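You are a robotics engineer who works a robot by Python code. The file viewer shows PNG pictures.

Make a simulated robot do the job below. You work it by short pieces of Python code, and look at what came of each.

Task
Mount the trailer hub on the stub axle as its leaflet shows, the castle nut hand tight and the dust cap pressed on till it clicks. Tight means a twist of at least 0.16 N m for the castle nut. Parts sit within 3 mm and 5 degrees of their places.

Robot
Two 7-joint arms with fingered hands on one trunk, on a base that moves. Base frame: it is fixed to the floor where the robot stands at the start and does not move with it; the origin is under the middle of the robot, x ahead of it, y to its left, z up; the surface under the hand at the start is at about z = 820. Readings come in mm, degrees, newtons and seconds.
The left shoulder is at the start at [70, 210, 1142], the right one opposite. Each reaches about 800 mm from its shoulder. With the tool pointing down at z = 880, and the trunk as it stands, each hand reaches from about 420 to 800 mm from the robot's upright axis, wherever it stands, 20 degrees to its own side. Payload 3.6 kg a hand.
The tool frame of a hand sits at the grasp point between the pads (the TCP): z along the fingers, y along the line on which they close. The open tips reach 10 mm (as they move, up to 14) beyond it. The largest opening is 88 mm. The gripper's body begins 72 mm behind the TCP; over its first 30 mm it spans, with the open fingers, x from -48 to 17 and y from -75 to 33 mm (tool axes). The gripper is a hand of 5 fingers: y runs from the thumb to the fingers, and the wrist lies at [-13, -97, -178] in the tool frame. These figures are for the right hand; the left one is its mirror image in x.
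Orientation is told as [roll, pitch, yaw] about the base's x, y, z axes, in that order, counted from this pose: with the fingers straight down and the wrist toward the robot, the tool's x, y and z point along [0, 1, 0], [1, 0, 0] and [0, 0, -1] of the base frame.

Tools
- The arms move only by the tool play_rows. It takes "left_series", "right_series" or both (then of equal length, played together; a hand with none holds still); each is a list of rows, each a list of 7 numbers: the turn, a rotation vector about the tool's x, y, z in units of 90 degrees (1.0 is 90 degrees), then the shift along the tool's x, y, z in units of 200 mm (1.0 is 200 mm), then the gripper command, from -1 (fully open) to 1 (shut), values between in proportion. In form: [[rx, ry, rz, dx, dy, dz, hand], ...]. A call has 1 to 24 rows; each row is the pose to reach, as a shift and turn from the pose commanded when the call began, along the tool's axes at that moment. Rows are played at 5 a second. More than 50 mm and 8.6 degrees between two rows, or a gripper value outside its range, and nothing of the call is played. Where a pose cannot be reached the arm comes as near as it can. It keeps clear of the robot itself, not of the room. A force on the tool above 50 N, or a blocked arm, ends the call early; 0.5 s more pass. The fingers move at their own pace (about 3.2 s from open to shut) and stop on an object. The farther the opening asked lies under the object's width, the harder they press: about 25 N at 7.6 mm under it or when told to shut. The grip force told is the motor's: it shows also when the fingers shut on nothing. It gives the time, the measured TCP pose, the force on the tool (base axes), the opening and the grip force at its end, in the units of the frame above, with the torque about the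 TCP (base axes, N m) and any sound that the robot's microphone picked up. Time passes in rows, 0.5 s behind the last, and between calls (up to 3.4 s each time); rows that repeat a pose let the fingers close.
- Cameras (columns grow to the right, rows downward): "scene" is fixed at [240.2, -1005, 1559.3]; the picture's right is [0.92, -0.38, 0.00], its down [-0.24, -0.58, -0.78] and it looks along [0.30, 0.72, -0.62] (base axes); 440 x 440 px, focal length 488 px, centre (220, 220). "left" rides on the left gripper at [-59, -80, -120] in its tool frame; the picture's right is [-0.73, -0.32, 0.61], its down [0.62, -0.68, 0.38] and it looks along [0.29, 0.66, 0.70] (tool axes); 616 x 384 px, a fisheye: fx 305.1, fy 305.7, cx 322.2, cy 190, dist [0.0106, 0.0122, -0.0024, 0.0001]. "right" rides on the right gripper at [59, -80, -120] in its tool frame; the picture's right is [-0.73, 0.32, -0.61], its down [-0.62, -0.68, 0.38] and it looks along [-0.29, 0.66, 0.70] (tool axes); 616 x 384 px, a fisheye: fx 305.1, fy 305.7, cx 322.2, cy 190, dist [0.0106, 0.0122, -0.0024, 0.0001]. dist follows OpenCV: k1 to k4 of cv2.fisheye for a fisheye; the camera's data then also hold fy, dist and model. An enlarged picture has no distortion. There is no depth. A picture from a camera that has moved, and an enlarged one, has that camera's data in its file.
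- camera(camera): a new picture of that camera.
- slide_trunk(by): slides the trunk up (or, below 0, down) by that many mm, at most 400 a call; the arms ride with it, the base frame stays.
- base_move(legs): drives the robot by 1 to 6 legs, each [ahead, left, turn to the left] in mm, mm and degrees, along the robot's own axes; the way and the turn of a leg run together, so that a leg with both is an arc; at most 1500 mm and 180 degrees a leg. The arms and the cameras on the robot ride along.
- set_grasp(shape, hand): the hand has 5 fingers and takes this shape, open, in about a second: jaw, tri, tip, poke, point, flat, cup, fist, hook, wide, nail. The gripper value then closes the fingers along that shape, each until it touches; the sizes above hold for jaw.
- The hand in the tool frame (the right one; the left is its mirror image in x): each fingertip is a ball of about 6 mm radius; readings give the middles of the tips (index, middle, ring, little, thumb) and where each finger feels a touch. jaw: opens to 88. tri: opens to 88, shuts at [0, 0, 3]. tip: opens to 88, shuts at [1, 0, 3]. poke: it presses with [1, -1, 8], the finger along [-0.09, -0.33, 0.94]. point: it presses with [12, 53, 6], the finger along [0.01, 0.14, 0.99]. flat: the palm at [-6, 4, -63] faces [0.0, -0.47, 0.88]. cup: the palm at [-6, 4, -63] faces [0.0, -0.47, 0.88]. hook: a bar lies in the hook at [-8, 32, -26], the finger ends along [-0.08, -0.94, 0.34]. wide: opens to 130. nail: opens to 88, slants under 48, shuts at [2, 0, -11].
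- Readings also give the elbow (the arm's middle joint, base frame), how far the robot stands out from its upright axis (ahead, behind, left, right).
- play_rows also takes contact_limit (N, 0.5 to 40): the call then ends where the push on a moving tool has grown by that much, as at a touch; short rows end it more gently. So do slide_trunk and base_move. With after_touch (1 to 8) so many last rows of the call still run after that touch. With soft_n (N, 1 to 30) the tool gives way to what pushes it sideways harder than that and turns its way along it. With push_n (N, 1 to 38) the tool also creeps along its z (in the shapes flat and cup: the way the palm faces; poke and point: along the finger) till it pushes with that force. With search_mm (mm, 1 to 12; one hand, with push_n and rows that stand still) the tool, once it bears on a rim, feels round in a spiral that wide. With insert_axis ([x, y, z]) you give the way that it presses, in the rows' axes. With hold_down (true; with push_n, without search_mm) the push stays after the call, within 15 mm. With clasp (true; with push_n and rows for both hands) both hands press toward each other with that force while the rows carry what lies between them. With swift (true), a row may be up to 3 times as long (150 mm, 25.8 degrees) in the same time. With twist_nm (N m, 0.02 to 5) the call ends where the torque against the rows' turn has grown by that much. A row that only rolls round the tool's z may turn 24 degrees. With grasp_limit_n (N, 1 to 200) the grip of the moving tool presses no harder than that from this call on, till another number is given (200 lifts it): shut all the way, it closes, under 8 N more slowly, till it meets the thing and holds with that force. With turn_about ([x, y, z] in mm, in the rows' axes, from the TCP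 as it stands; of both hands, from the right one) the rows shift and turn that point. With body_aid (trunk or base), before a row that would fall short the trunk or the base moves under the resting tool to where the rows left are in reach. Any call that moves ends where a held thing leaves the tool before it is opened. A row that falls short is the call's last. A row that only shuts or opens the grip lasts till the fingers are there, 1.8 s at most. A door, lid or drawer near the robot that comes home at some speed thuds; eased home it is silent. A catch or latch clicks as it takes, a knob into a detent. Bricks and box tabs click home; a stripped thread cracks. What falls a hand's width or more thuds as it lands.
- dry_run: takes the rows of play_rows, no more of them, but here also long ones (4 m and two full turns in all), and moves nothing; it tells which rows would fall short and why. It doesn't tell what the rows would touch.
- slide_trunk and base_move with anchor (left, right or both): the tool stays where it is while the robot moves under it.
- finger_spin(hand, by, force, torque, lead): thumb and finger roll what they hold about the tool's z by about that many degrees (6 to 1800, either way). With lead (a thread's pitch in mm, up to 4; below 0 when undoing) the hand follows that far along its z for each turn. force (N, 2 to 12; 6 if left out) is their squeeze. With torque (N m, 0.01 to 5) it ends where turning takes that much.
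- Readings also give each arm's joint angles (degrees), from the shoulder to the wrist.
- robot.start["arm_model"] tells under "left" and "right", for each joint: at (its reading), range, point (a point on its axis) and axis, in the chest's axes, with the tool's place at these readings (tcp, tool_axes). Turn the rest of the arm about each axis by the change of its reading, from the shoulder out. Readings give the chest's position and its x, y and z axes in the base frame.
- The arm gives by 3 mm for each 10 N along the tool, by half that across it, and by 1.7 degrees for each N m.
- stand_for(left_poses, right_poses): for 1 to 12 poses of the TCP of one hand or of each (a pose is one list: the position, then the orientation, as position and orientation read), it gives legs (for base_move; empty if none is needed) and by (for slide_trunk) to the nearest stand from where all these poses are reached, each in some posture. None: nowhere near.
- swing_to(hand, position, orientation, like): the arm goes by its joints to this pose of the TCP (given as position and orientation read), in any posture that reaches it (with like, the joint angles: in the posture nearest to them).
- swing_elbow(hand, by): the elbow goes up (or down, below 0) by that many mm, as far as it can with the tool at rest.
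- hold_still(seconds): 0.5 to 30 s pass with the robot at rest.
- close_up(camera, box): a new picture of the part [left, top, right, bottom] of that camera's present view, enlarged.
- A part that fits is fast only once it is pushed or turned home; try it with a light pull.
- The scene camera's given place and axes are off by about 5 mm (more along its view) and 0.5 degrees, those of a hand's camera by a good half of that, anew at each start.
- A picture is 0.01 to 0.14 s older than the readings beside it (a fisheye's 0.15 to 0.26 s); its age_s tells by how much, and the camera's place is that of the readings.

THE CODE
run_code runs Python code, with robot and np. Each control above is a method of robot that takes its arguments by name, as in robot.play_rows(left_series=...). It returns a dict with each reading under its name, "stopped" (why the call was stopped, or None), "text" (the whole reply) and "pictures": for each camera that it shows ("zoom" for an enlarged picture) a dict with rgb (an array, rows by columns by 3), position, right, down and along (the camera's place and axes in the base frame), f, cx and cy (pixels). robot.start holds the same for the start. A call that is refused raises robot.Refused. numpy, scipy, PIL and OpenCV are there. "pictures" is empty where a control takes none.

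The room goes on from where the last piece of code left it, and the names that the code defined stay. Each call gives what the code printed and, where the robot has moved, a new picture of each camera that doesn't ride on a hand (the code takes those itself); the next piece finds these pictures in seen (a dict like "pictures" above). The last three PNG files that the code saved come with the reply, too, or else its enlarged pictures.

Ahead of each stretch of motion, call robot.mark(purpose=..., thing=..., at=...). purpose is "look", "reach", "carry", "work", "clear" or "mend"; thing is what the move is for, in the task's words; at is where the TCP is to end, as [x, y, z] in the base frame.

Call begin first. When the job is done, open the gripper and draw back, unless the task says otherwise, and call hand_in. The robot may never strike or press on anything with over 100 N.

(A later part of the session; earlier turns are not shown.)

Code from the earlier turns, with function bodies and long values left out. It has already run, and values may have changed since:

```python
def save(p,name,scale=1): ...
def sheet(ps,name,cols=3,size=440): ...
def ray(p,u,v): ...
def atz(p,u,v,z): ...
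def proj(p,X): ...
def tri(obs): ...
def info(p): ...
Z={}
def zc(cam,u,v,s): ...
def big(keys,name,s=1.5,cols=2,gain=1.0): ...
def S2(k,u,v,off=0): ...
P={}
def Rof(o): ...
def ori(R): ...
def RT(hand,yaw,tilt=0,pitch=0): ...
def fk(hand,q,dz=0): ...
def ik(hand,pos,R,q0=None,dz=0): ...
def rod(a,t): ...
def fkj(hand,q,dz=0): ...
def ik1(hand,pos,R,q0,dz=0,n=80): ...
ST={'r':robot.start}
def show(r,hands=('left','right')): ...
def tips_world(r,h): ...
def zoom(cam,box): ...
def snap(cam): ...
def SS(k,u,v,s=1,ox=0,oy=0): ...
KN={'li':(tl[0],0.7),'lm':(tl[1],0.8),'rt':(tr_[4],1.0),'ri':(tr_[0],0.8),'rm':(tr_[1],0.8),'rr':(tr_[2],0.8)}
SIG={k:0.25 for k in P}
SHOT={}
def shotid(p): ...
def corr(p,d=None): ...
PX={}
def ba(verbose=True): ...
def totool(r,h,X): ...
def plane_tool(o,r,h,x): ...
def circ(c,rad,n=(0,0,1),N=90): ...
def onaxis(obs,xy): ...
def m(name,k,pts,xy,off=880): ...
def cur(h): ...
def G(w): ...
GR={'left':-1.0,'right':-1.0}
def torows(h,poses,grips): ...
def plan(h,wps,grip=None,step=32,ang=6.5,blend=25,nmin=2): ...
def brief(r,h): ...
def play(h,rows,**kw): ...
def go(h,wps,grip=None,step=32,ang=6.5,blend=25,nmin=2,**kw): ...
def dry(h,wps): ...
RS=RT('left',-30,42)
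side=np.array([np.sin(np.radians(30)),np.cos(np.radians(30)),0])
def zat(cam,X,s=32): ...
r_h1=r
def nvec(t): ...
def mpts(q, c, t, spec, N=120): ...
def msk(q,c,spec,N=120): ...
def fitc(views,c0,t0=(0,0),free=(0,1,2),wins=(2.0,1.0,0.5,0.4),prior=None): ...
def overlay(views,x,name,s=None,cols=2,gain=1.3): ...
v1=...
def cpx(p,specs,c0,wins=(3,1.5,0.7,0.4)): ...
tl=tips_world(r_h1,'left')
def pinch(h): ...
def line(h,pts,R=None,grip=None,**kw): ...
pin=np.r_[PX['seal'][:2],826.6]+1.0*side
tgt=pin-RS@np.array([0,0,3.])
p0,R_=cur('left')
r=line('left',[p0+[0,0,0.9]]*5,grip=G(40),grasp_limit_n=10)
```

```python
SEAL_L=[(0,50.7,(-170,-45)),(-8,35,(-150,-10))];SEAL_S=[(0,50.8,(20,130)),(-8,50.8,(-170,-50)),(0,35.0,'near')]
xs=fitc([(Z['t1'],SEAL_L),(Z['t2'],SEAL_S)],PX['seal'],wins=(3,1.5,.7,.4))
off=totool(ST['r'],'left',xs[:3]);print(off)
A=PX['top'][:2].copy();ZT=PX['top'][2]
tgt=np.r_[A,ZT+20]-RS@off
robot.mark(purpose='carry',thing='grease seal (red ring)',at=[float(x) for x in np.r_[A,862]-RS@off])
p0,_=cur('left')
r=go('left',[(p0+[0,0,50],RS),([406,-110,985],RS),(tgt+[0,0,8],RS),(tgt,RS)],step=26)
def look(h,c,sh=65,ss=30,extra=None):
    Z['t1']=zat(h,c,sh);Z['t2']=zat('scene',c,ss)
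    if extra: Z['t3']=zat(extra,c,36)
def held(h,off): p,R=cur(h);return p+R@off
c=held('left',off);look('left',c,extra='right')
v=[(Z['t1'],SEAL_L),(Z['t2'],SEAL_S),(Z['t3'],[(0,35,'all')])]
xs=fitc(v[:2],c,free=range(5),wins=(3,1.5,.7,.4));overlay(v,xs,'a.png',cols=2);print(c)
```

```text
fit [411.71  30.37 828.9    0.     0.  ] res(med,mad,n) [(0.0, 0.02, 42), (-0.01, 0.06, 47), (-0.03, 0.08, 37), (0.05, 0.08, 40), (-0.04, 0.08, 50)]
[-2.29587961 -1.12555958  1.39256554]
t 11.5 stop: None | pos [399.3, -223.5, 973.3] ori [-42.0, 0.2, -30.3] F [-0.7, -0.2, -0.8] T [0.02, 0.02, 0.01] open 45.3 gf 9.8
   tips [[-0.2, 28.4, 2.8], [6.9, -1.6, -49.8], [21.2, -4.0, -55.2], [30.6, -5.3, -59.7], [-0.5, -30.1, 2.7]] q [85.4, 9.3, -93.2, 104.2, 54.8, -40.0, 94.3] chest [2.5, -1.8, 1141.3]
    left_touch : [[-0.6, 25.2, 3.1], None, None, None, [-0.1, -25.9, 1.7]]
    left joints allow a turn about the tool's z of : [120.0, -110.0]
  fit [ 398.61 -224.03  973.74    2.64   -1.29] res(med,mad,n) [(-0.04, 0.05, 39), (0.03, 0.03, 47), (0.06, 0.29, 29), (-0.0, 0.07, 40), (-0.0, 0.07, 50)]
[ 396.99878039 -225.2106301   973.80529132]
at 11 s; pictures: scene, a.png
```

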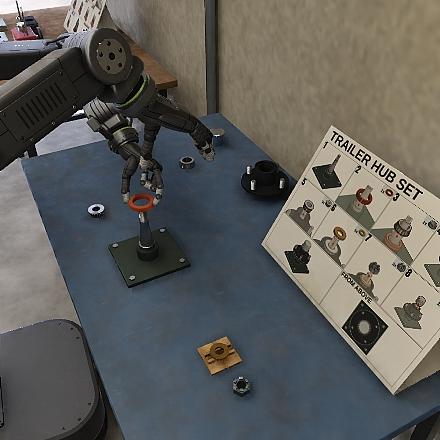

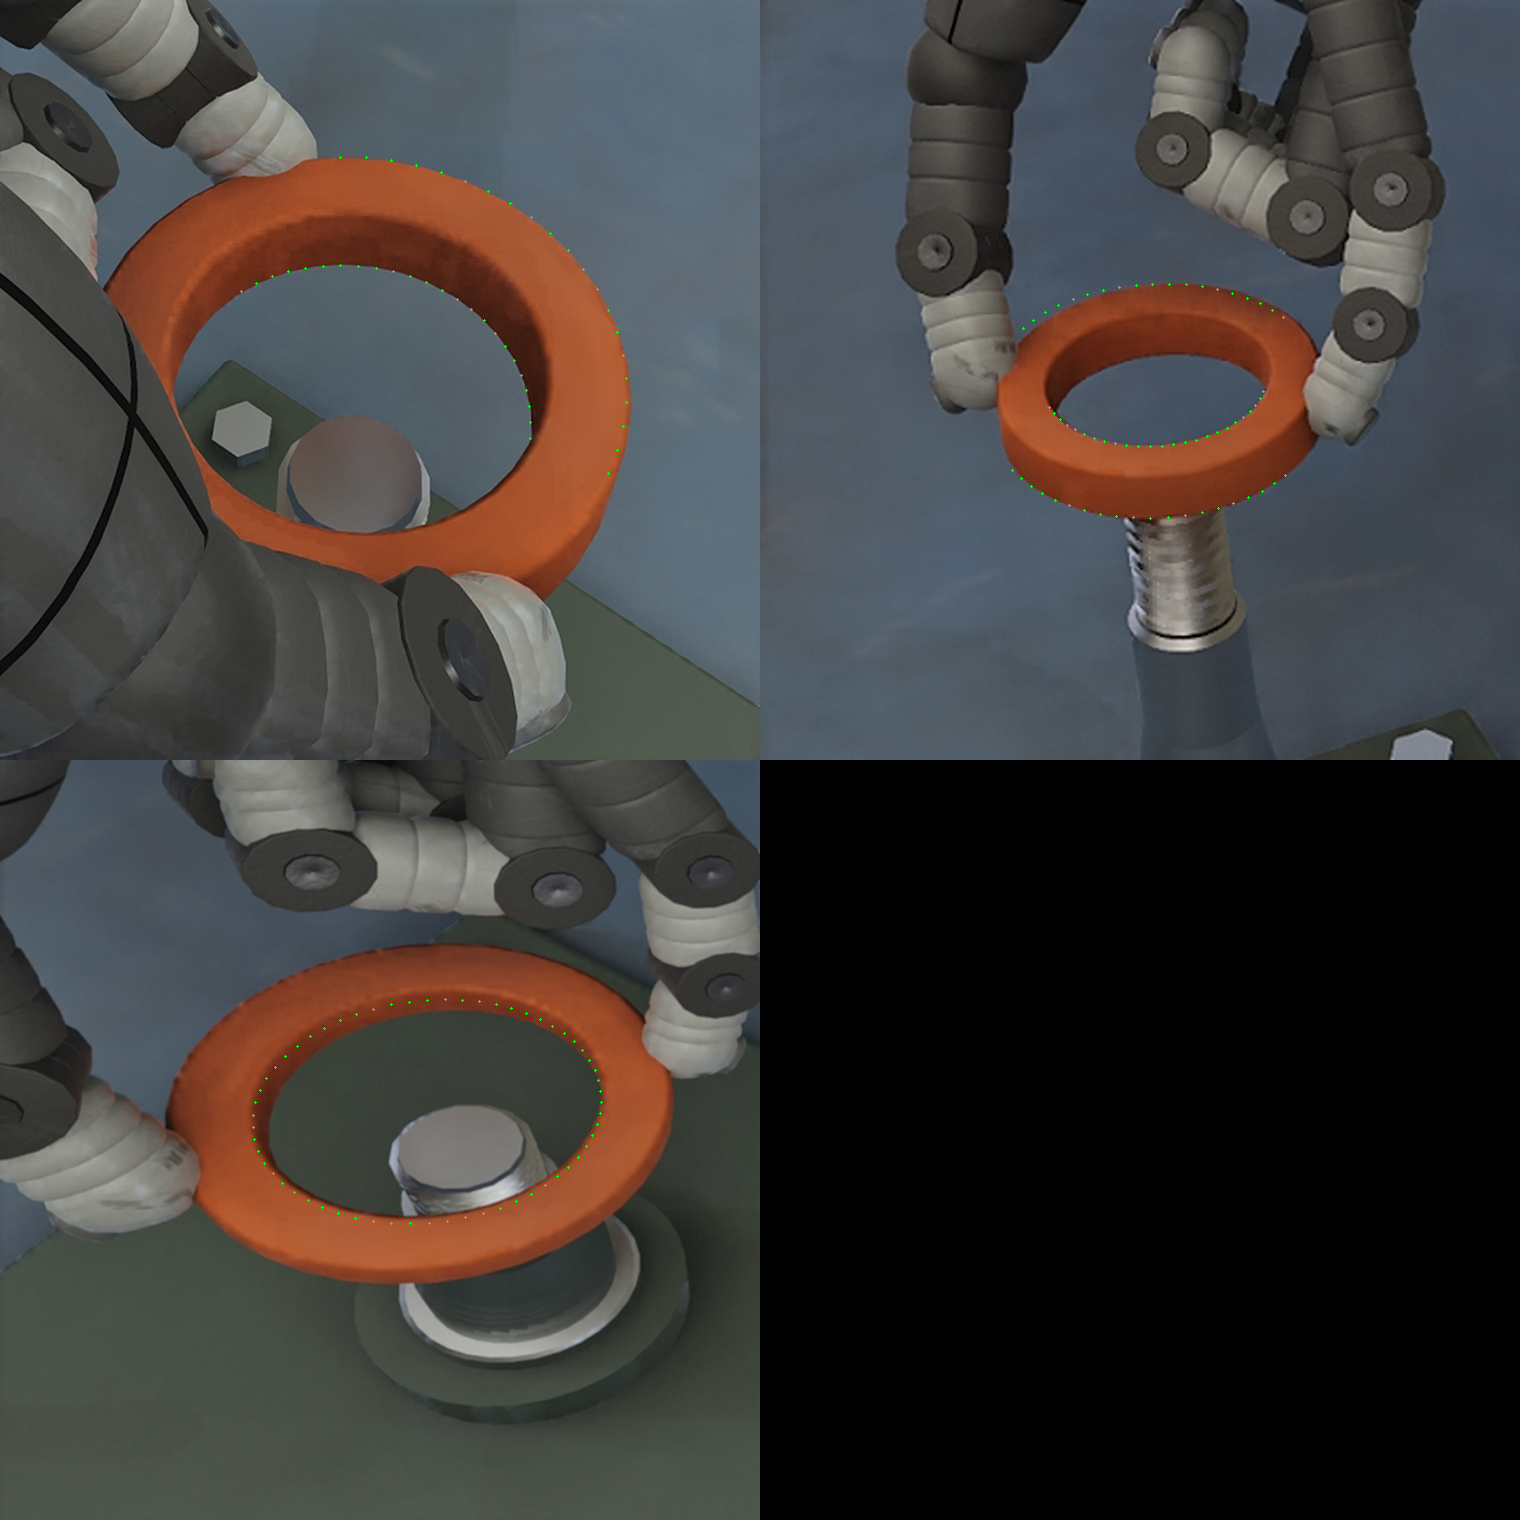

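```python
def anchor(p,specs=[(0,13.7,'far')],c=None,wins=(2,1,.5,.3)):
    c=np.r_[A,ZT] if c is None else np.array(c,float)
    x=fitc([(p,specs)],c,free=(0,1),wins=wins);Rc=np.stack([p['right'],p['down'],p['along']],1)
    d=c-x[:3];w=c-p['position'];w/=np.linalg.norm(w);d-=w*(w@d)
    SHOT[shotid(p)]=SHOT.get(shotid(p),np.zeros(6))+np.r_[Rc.T@d,0,0,0]
anchor(Z['t1']);anchor(Z['t3'],[(0,13.7,'all')])
SEAL_R=[(0,50.7,(10,120)),(-8,50.7,(-170,-60)),(-8,35,'far'),(0,35,'near')]
SEAL_S2=SEAL_S+[(-8,35,(30,130))];SEAL_L2=SEAL_L+[(0,35,(70,170))]
v=[(Z['t1'],SEAL_L2),(Z['t2'],SEAL_S2),(Z['t3'],SEAL_R)]
xs=fitc(v,xs[:3],free=range(5));overlay(v,xs,'a.png',cols=2)
for vv in v: fitc([vv],xs[:3],xs[3:],free=(0,1,3,4))
```

```text
fit [ 396.94 -224.47  953.91    0.      0.  ] res(med,mad,n) [(-0.01, 0.03, 50)]
  fit [ 399.   -224.4   953.91    0.      0.  ] res(med,mad,n) [(-0.01, 0.05, 118)]
  fit [ 399.27 -224.09  973.66    0.03   -0.13] res(med,mad,n) [(0.16, 0.09, 42), (0.27, 0.09, 47), (-0.29, 0.16, 6), (-0.06, 0.07, 37), (0.08, 0.07, 40), (0.04, 0.04, 50), (-0.06, 0.07, 34), (0.17, 0.06, 37), (0.03, 0.04, 37), (0.08, 0.07, 50), (-0.09, 0.1, 50)]
  fit [ 399.8  -224.72  973.66    0.35   -1.1 ] res(med,mad,n) [(-0.0, 0.03, 42), (0.0, 0.03, 47), (-0.01, 0.03, 33)]
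  fit [ 399.21 -224.27  973.66    0.33   -0.22] res(med,mad,n) [(-0.0, 0.06, 37), (-0.01, 0.07, 39), (-0.01, 0.07, 50), (-0.01, 0.06, 34)]
  fit [ 399.15 -223.97  973.66   -0.54   -0.34] res(med,mad,n) [(0.04, 0.09, 37), (0.08, 0.09, 37), (-0.01, 0.05, 50), (-0.01, 0.05, 50)]
at 11 s; pictures: a.png
```

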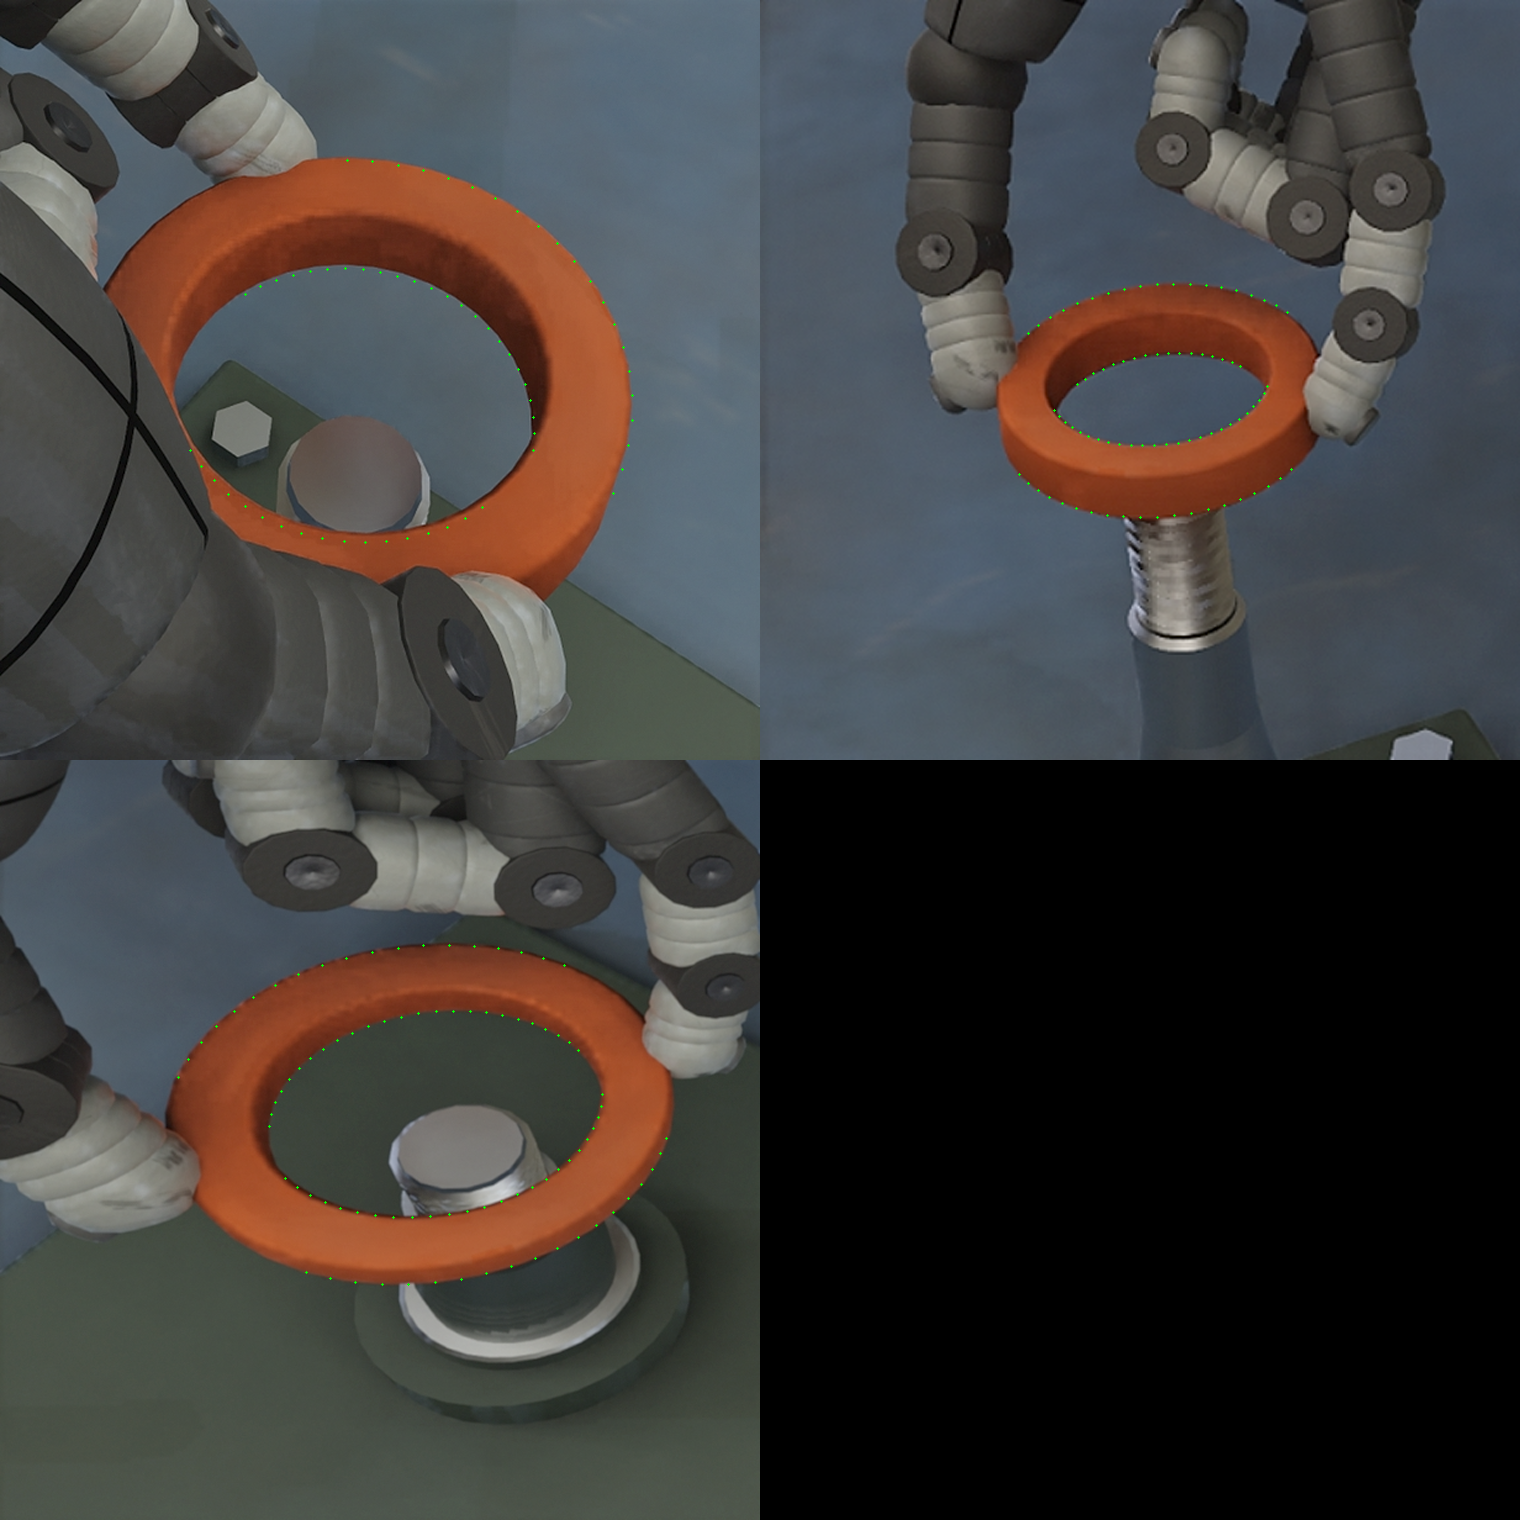

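```python
p0,R_=cur('left');d=np.r_[A-xs[:2],0]
r=line('left',[p0+d+[0,0,-z] for z in [4,13,26,41,56,70,82,90,95,97]])
c=np.r_[A,xs[2]-97];look('left',c,extra='right')
Z['t3b']=zat('right',np.r_[A,ZT],32);anchor(Z['t3b'],[(0,13.7,'all')])
v=[(Z['t2'],[(0,50.8,[(10,40),(120,140)]),(-8,50.8,(-170,-50)),(0,34.9,'near')]),(Z['t3'],[(0,50.6,(10,50)),(-8,50.7,(-170,-60)),(0,35,'near')]),(Z['t1'],SEAL_L2)]
xs=fitc(v[:2],c);overlay(v,xs,'a.png',cols=2)
```

```text
t 13.6 stop: None | pos [401.1, -224.5, 877.1] ori [-42.0, 0.1, -30.2] F [0.9, 0.8, 0.1] T [0.0, 0.0, -0.01] open 45.3 gf 9.2
   tips [[-0.2, 28.4, 2.8], [6.9, -1.6, -49.8], [21.2, -4.0, -55.2], [30.6, -5.3, -59.7], [-0.5, -30.1, 2.7]] q [73.2, 7.9, -98.1, 97.8, 42.0, -34.2, 94.3] chest [3.1, -1.8, 1141.4]
    left_touch : [[-1.2, 25.6, 3.9], None, None, None, [-1.1, -25.3, 2.6]]
    left joints allow a turn about the tool's z of : [110.0, -110.0]
  fit [ 399.01 -224.82  953.91    0.      0.  ] res(med,mad,n) [(-0.04, 0.04, 120)]
  fit [ 400.4  -227.27  876.24    0.      0.  ] res(med,mad,n) [(-0.05, 0.08, 17), (-0.02, 0.06, 40), (0.03, 0.06, 50), (-0.03, 0.07, 13), (0.06, 0.04, 37), (-0.08, 0.08, 50)]
at 14 s; pictures: scene, a.png
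```

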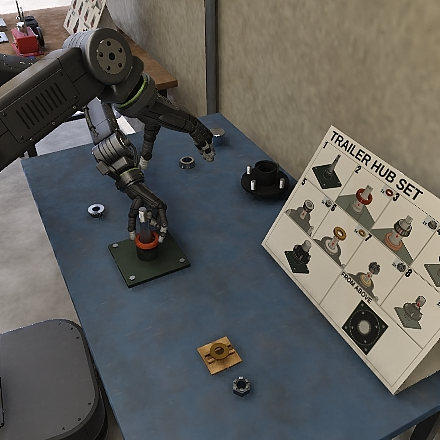

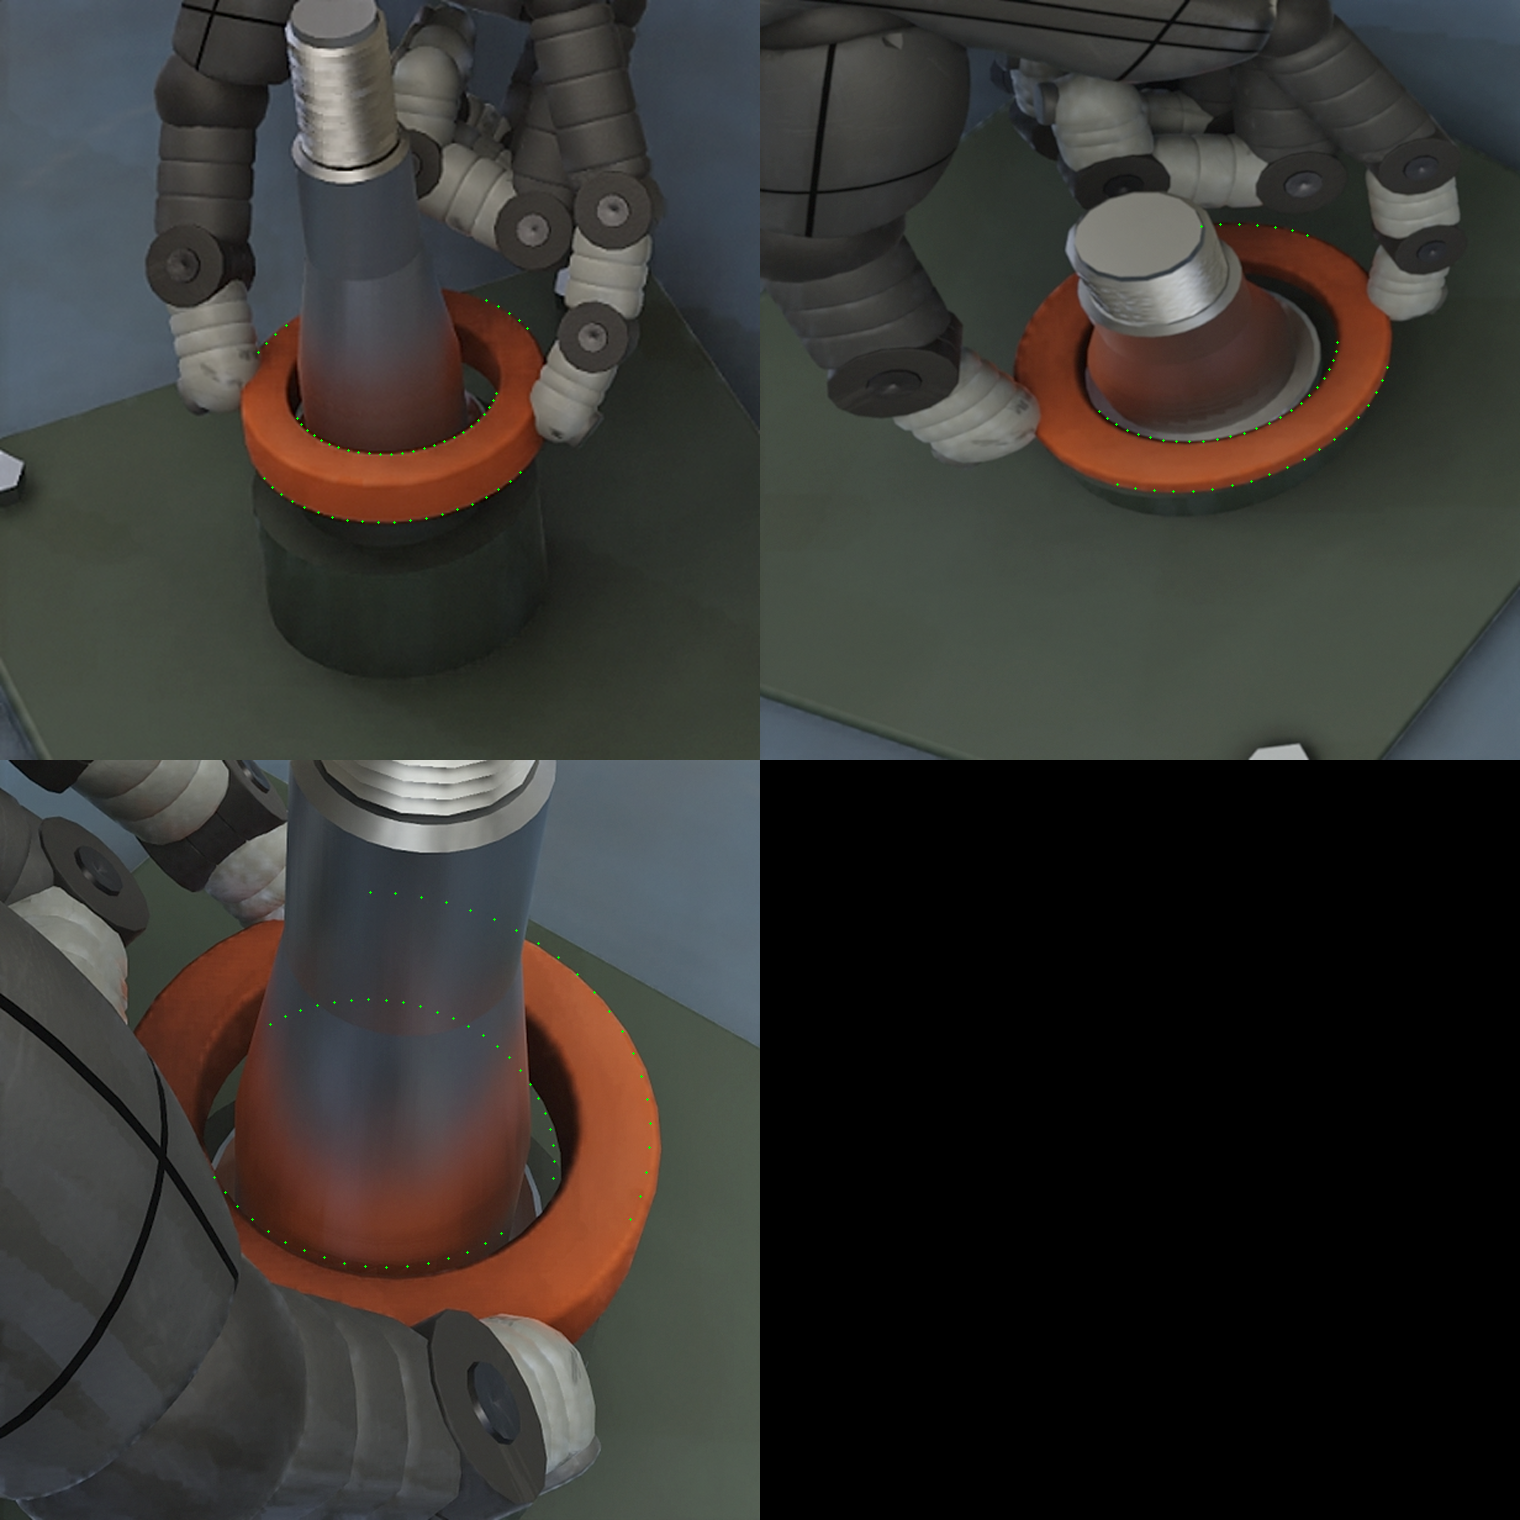

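```python
def rel(h,ds,**kw):
    p0,R_=cur(h);return line(h,[p0+np.array(d,float) for d in ds],**kw)
d=A-xs[:2]
r=rel('left',[np.r_[d*0.7,-1],np.r_[d,-2.5]])
def seal_fit(c):
    look('left',c,extra='right')
    Z['t3b']=zat('right',np.r_[A,ZT],32);anchor(Z['t3b'],[(0,13.7,'all')])
    v=[(Z['t2'],[(0,50.8,[(10,40),(120,140)]),(-8,50.8,(-170,-50)),(0,34.9,'near')]),(Z['t3'],[(0,50.6,(10,50)),(-8,50.7,(-170,-60)),(0,35,'near')])]
    x=fitc(v,c);overlay(v,x,'a.png',cols=2);return x
xs=seal_fit(np.r_[A,xs[2]-2.5])
```

```text
t 14.5 stop: None | pos [399.1, -224.6, 873.7] ori [-42.0, 0.1, -30.2] F [0.4, 0.4, -0.4] T [0.0, 0.02, 0.02] open 45.3 gf 9.6
   tips [[-0.2, 28.4, 2.8], [6.9, -1.6, -49.8], [21.2, -4.0, -55.2], [30.6, -5.3, -59.7], [-0.5, -30.1, 2.7]] q [72.7, 8.3, -98.1, 98.3, 41.2, -34.3, 94.5] chest [3.1, -1.8, 1141.4]
    left_touch : [[-0.9, 25.2, 3.5], None, None, None, [-1.3, -25.4, 1.9]]
    left joints allow a turn about the tool's z of : [110.0, -110.0]
  fit [ 398.94 -224.91  953.91    0.      0.  ] res(med,mad,n) [(-0.03, 0.05, 120)]
  fit [ 398.02 -225.8   873.78    0.      0.  ] res(med,mad,n) [(-0.02, 0.05, 17), (-0.03, 0.08, 40), (0.03, 0.08, 50), (-0.09, 0.03, 10), (0.09, 0.02, 37), (-0.08, 0.07, 50)]
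at 15 s; pictures: scene, a.png
```

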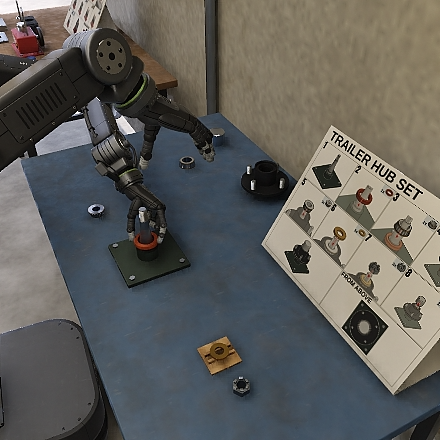

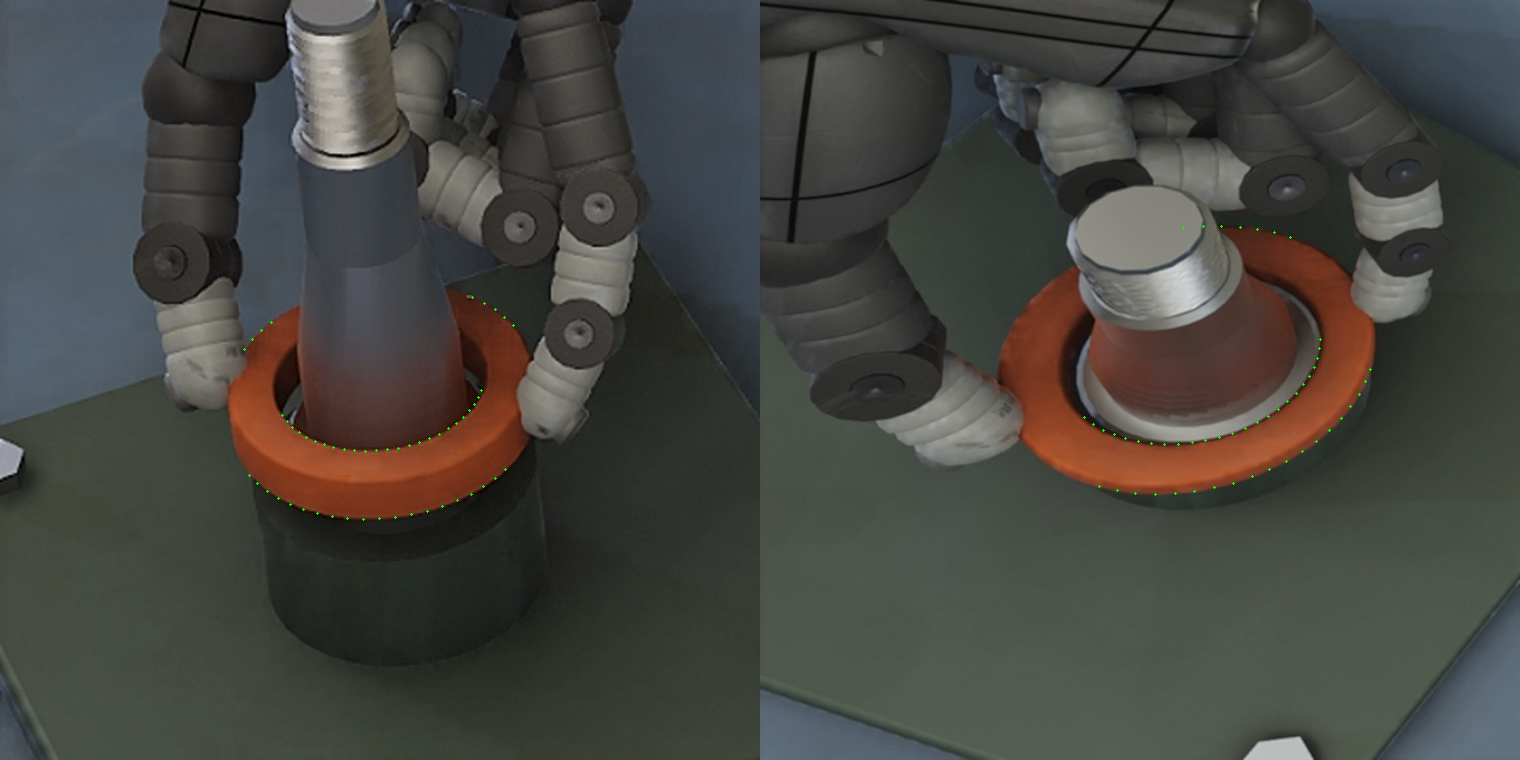

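```python
d=(A-xs[:2])*0.75
r=rel('left',[np.r_[d,-z] for z in [1,2.5,4,6,8,9.5,11,12,12.5]],contact_limit=5)
xs=seal_fit(np.r_[A,862.5])
```

```text
t 16.7 stop: None | pos [398.7, -222.7, 861.9] ori [-42.1, 0.0, -30.3] F [0.0, 1.2, 3.0] T [0.0, -0.07, -0.03] open 44.9 gf 9.9
   tips [[-0.9, 28.1, 3.6], [6.9, -1.6, -49.8], [21.2, -4.0, -55.2], [30.6, -5.3, -59.7], [-2.2, -28.5, 2.9]] q [71.0, 8.3, -98.4, 97.2, 39.7, -33.5, 94.1] chest [2.7, -1.4, 1141.5]
    left_touch : [[-1.1, 25.9, 4.2], None, None, None, [-0.8, -24.6, 2.2]]
    left joints allow a turn about the tool's z of : [110.0, -110.0]
  fit [ 398.97 -225.4   953.91    0.      0.  ] res(med,mad,n) [(-0.0, 0.04, 120)]
  fit [ 397.97 -225.28  863.12    0.      0.  ] res(med,mad,n) [(-0.1, 0.07, 17), (0.03, 0.08, 40), (-0.05, 0.15, 49), (0.04, 0.0, 11), (0.02, 0.06, 37), (0.02, 0.06, 48)]
at 17 s; pictures: scene, a.png
```

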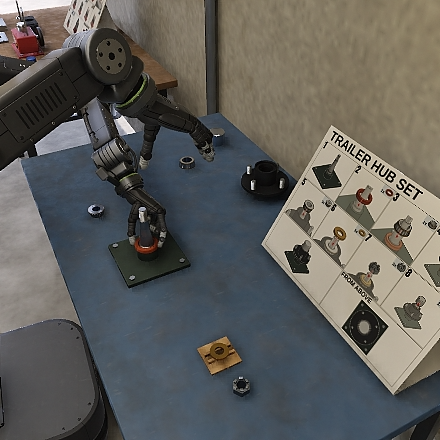

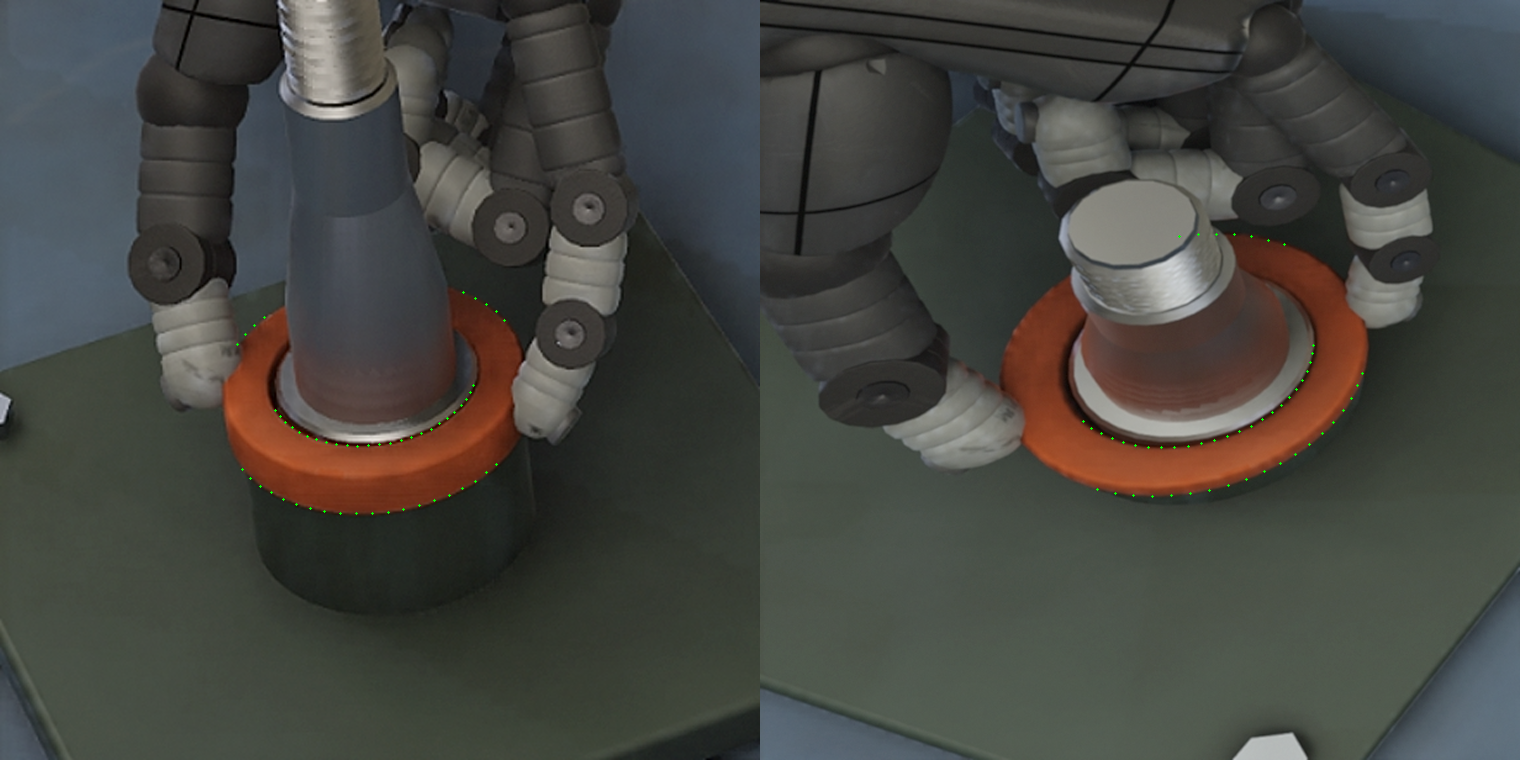

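```python
def mark(purpose,thing,at): robot.mark(purpose=purpose,thing=thing,at=[float(round(x,1)) for x in at])
p0,R_=cur('left')
mark('clear','grease seal (red ring)',p0+side*45+[0,0,35])
r=rel('left',[[0,0,0]]*2,grip=G(60))
RI=RT('left',-25,42)
tgt=np.r_[PX['ib'][:2],828.0]-RI@np.array([0,0,3.])
mark('reach','inner bearing',tgt)
r=go('left',[(p0+side*50+[0,0,35],R_),(tgt+[-25,-35,60],RI),(tgt+[0,0,28],RI)],step=30,blend=20)
look('left',PX['ib'],55)
IB_L=[(0,27.2,(-190,20)),(0,38.9,(-170,0))];IB_S=[(0,27.2,'all'),(0,38.9,'far')]
v=[(Z['t1'],IB_L),(Z['t2'],IB_S)]
xi=fitc(v,PX['ib'],wins=(3,1.5,.7,.4));overlay(v,xi,'a.png');print(tips_world(r,'left').round(1), (proj(corr(Z['t2']),tips_world(r,'left'))*760/440+[760,0]).round())
big([zat('scene',np.r_[A,880],30)],'b.png',2,1,1.3)
```

```text
t 18.4 stop: None | pos [398.6, -224.3, 860.7] ori [-42.1, 0.1, -30.2] F [1.1, 0.5, -0.1] T [-0.02, 0.02, 0.0] open 63.4 gf 0.0
   tips [[-1.1, 36.0, 3.8], [8.3, -2.9, -39.9], [21.0, -6.2, -48.2], [31.3, -7.5, -51.8], [0.4, -37.6, 2.6]] q [70.9, 8.2, -98.5, 97.1, 39.7, -33.5, 94.1] chest [3.0, -1.8, 1141.4]
    left_mean force : [0.06, 0.18, 1.11]
    right_mean force : [-0.12, 0.18, 0.0]
    left joints allow a turn about the tool's z of : [110.0, -110.0]
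t 22.1 stop: None | pos [603.2, 99.9, 859.9] ori [-41.9, -0.2, -24.9] F [-0.3, -0.2, -0.1] T [0.02, 0.01, 0.01] open 63.4 gf 0.3
   tips [[-1.1, 36.0, 3.8], [8.3, -2.9, -39.9], [21.1, -6.2, -46.9], [31.3, -7.5, -51.8], [0.4, -37.6, 2.6]] q [69.9, 39.4, -85.6, 70.3, 125.2, -38.7, -6.3] chest [2.9, -0.6, 1142.9]
    left joints allow a turn about the tool's z of : [40.0, -110.0]
  fit [605.07  97.39 834.61   0.     0.  ] res(med,mad,n) [(0.05, 0.19, 53), (-0.09, 0.18, 56), (0.04, 0.07, 120), (-0.09, 0.1, 50)]
[[634.4  81.7 857.9]
 [614.3 130.9 884. ]
 [617.3 145.2 880.7]
 [620.7 155.6 877.5]
 [568.5 114.4 857.6]] [[1287.  294.]
 [1118.  102.]
 [1109.   83.]
 [1109.   71.]
 [ 950.  285.]]
at 22 s; pictures: scene, a.png, b.png
```

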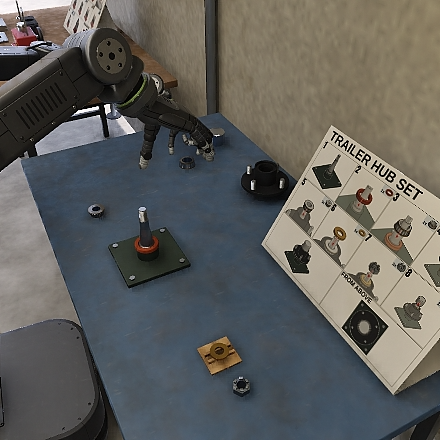

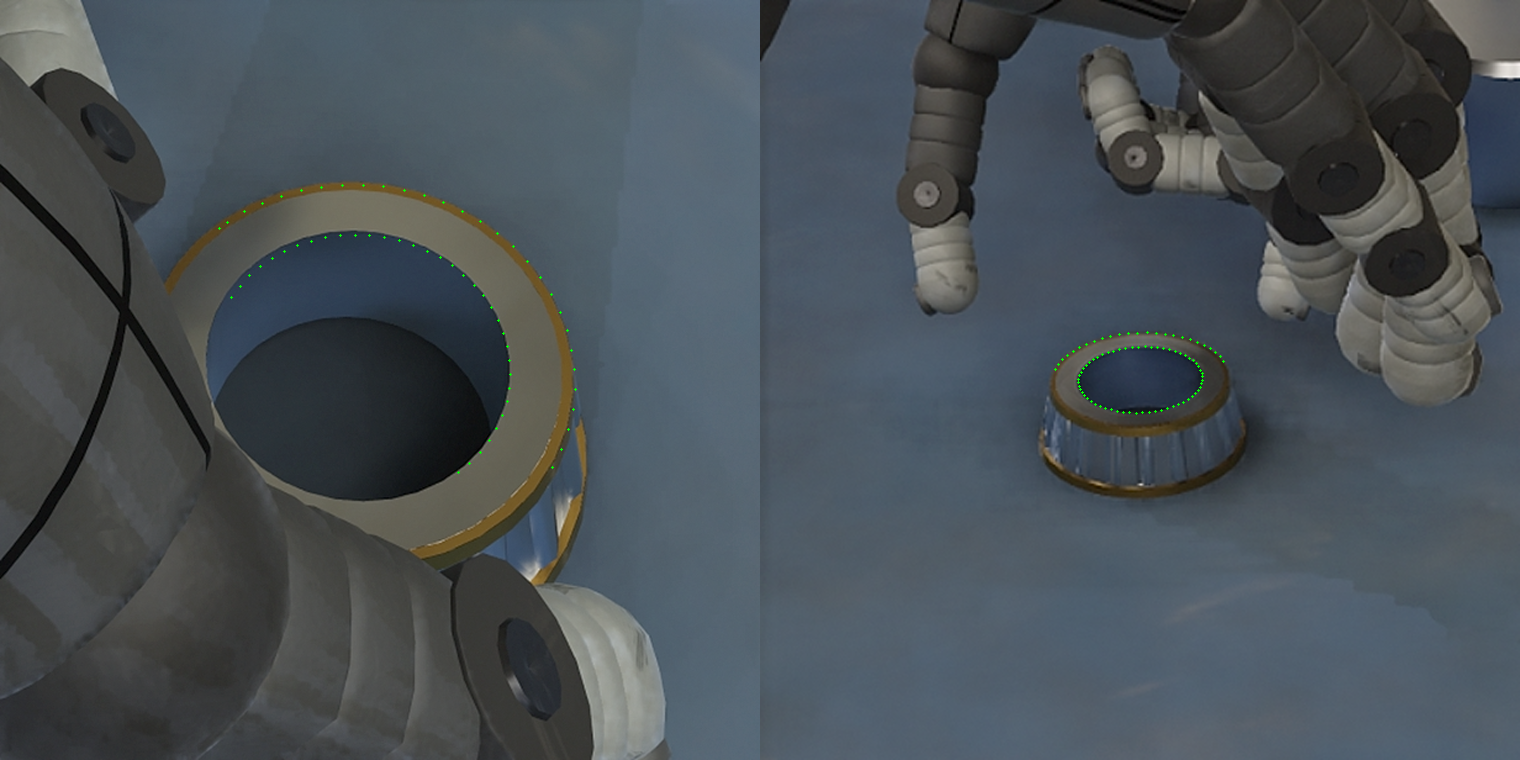

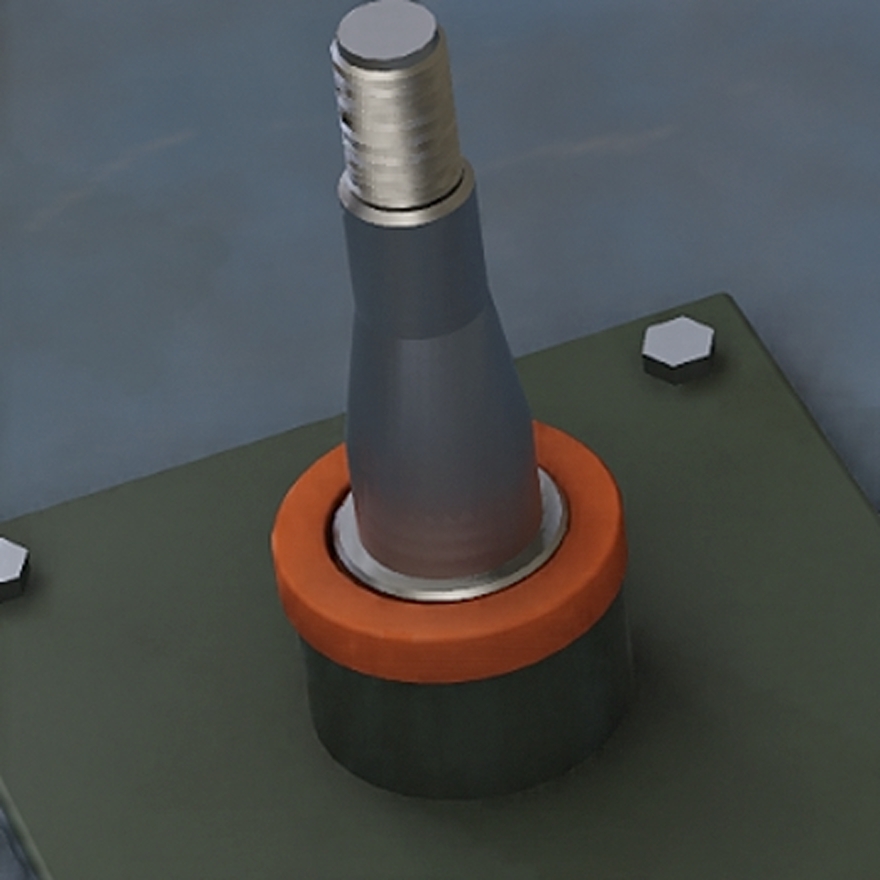

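```python
x1=fitc([(Z['t1'],[(0,27.2,(-250,20))])],PX['ib'],free=(0,1),wins=(3,1.5,.7,.4))
tgt=np.r_[x1[:2],828.3]-RI@np.array([0,0,3.])
r=line('left',[tgt+[0,0,d] for d in [24,15,7,2.5,0]],RI)
print(tips_world(r,'left').round(1))
x1=fitc([(zat('left',PX['ib'],55),[(0,27.2,(-250,20))])],PX['ib'],free=(0,1),wins=(3,1.5,.7,.4))
e=x1[:2]-pinch('left')[:2];print('err',e)
if np.linalg.norm(e)<3:
    r=rel('left',[np.r_[e*0.7,0]]*3,grip=G(32),grasp_limit_n=10)
look('left',PX['ib'],55)
IB_L=[(0,27.2,(-250,20))]
v=[(Z['t1'],IB_L),(Z['t2'],IB_S)]
xi=fitc(v,PX['ib'],wins=(3,1.5,.7,.4));overlay(v,xi,'a.png');print(tips_world(r,'left').round(1))
```

```text
fit [605.14  97.53 835.18   0.     0.  ] res(med,mad,n) [(0.09, 0.08, 90)]
t 23.4 stop: None | pos [606.4, 99.1, 828.9] ori [-41.9, 0.5, -24.8] F [-0.7, -0.5, -0.8] T [0.01, -0.03, 0.01] open 63.4 gf 0.1
   tips [[-1.1, 36.0, 3.8], [8.3, -2.9, -39.9], [21.1, -6.2, -46.9], [31.3, -7.5, -51.8], [0.4, -37.6, 2.6]] q [66.3, 36.3, -83.7, 64.5, 125.9, -39.6, -10.8] chest [2.9, -0.7, 1142.9]
    left joints allow a turn about the tool's z of : [40.0, -110.0]
[[637.7  81.  826.5]
 [617.7 130.  853.1]
 [620.7 144.3 849.8]
 [624.  154.7 846.6]
 [571.6 113.6 827. ]]
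  fit [601.96  97.48 835.18   0.     0.  ] res(med,mad,n) [(-0.03, 0.02, 90)]
err [-2.6932452   0.21427822]
t 24.5 stop: None | pos [605.2, 101.0, 829.3] ori [-41.9, 0.5, -24.8] F [0.2, 0.1, 0.5] T [0.0, 0.02, -0.01] open 37.8 gf 4.8
   tips [[0.2, 24.7, 2.9], [8.1, -3.1, -44.1], [20.1, -5.2, -49.5], [30.8, -6.4, -54.2], [-0.5, -25.1, 2.5]] q [66.3, 36.6, -83.7, 65.0, 125.8, -39.4, -10.6] chest [2.9, -0.7, 1142.9]
    left_mean force : [0.3, -0.15, 0.73]
    left_touch : [[-0.2, 21.1, 3.7], None, None, None, [-0.8, -21.1, 3.6]]
    right_mean force : [0.17, -0.17, 0.22]
    left joints allow a turn about the tool's z of : [40.0, -110.0]
  fit [603.92  96.15 835.79   0.     0.  ] res(med,mad,n) [(0.01, 0.13, 90), (0.03, 0.09, 120), (-0.02, 0.05, 50)]
[[626.9  89.  826.8]
 [617.5 134.4 856.7]
 [620.8 146.7 852.8]
 [624.3 157.3 849.1]
 [581.5 109.7 828. ]]
at 25 s; pictures: scene, a.png
```

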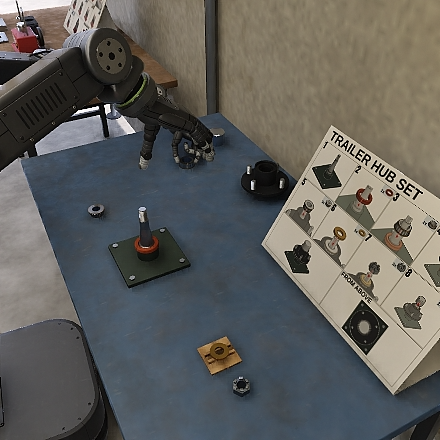

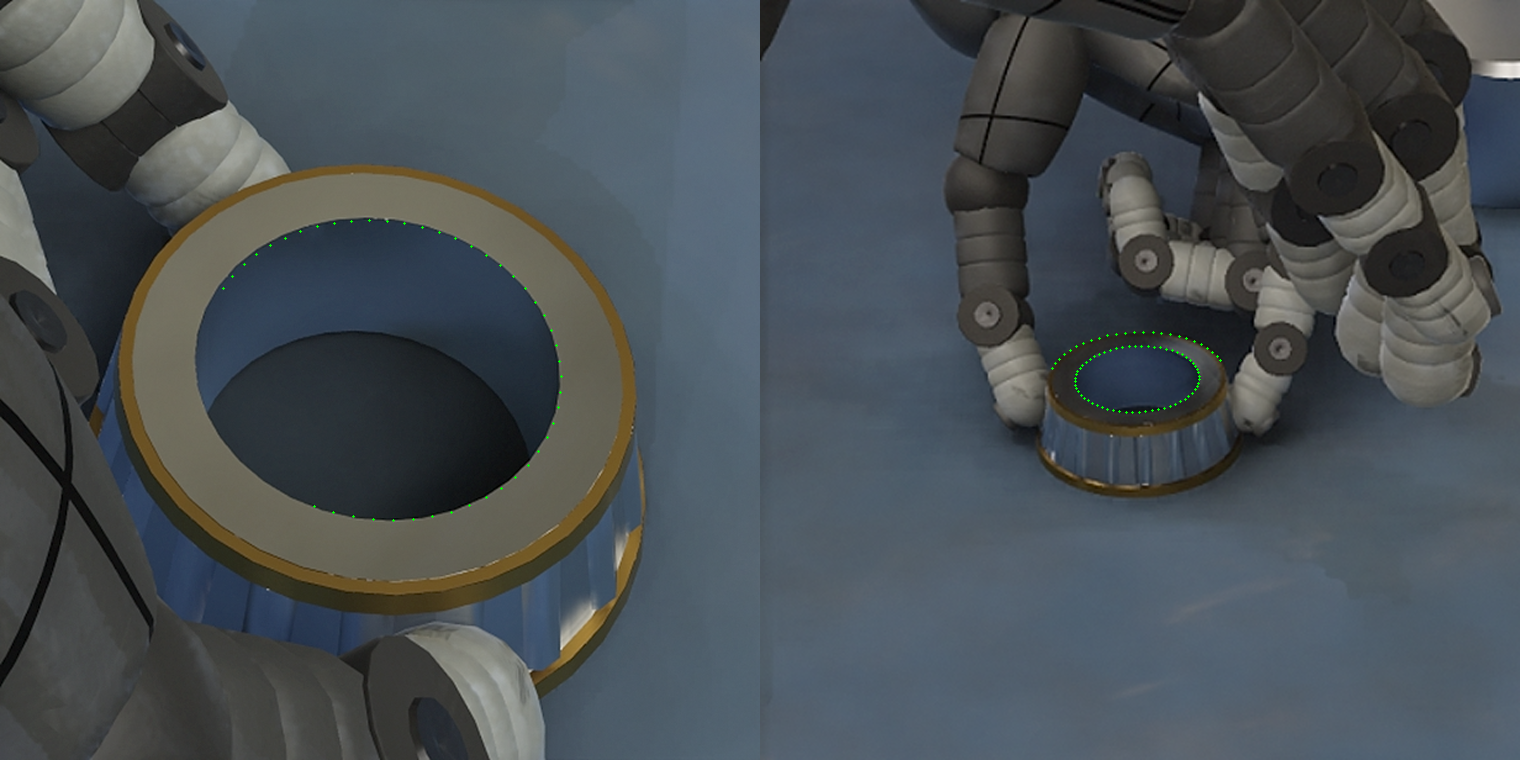

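```python
off=totool(ST['r'],'left',xi[:3]);print(off)
tgt=np.r_[A,ZT+16+10]-RS@off
mark('carry','inner bearing',np.r_[A,880]-RS@off)
p0,_=cur('left')
r=go('left',[(p0+[0,0,50],RI),([450,-140,992],RS),(tgt+[0,0,14],RS),(tgt,RS)],grip=G(28),step=28)
def ranchor():
    # re-reference the resting right camera on two plate bolts
    p=zat('right',PX['b_mm'],32);anchor(p,[(0,11.3,'all')],PX['b_mm']);return p
c=held('left',off);look('left',c,55,extra='right');pb=ranchor()
v=[(Z['t2'],IB_S+[(-16,45.7,'near')]),(Z['t3'],[(0,27.2,'all'),(-16,27.2,'far')]),(Z['t1'],IB_L)]
xi=fitc(v[:2],c,free=range(5),wins=(3,1.5,.7,.4));overlay(v+[(pb,[(0,11.3,'all')])],[xi,xi,xi,np.r_[PX['b_mm'],0,0]],'a.png',cols=2);print(c)
```

```text
[-8.01495512  0.81162391 -1.53543883]
t 25.9 stop: stopped in row 4 (left hand): the held thing left the tool; the commanded pose is now the measured one | pos [588.8, 75.3, 893.0] ori [-42.0, -0.1, -25.5] F [0.5, 0.0, 0.0] T [-0.04, 0.01, 0.0] open 26.1 gf 0.0
   tips [[0.1, 20.5, 3.2], [7.4, -3.4, -41.0], [20.9, -5.5, -46.9], [30.9, -6.5, -51.7], [-0.2, -21.9, 3.4]] q [75.1, 40.8, -89.6, 78.4, 121.8, -35.8, 2.9] chest [3.6, -1.6, 1142.3]
    left joints allow a turn about the tool's z of : [50.0, -110.0]
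    stopped in row 4 (left hand) : the held thing left the tool; the commanded pose is now the measured one
  fit [ 347.75 -285.91  833.74    0.      0.  ] res(med,mad,n) [(-0.1, 0.11, 120)]
  fit [585.14  69.36 899.29 -13.16 -11.23] res(med,mad,n) [(0.11, 0.23, 15), (-0.06, 0.08, 8), (-0.05, 0.18, 3), (0.02, 0.09, 28), (0.0, 0.05, 7)]
[587.40038237  70.50675502 899.50551184]
at 26 s; pictures: scene, a.png
```

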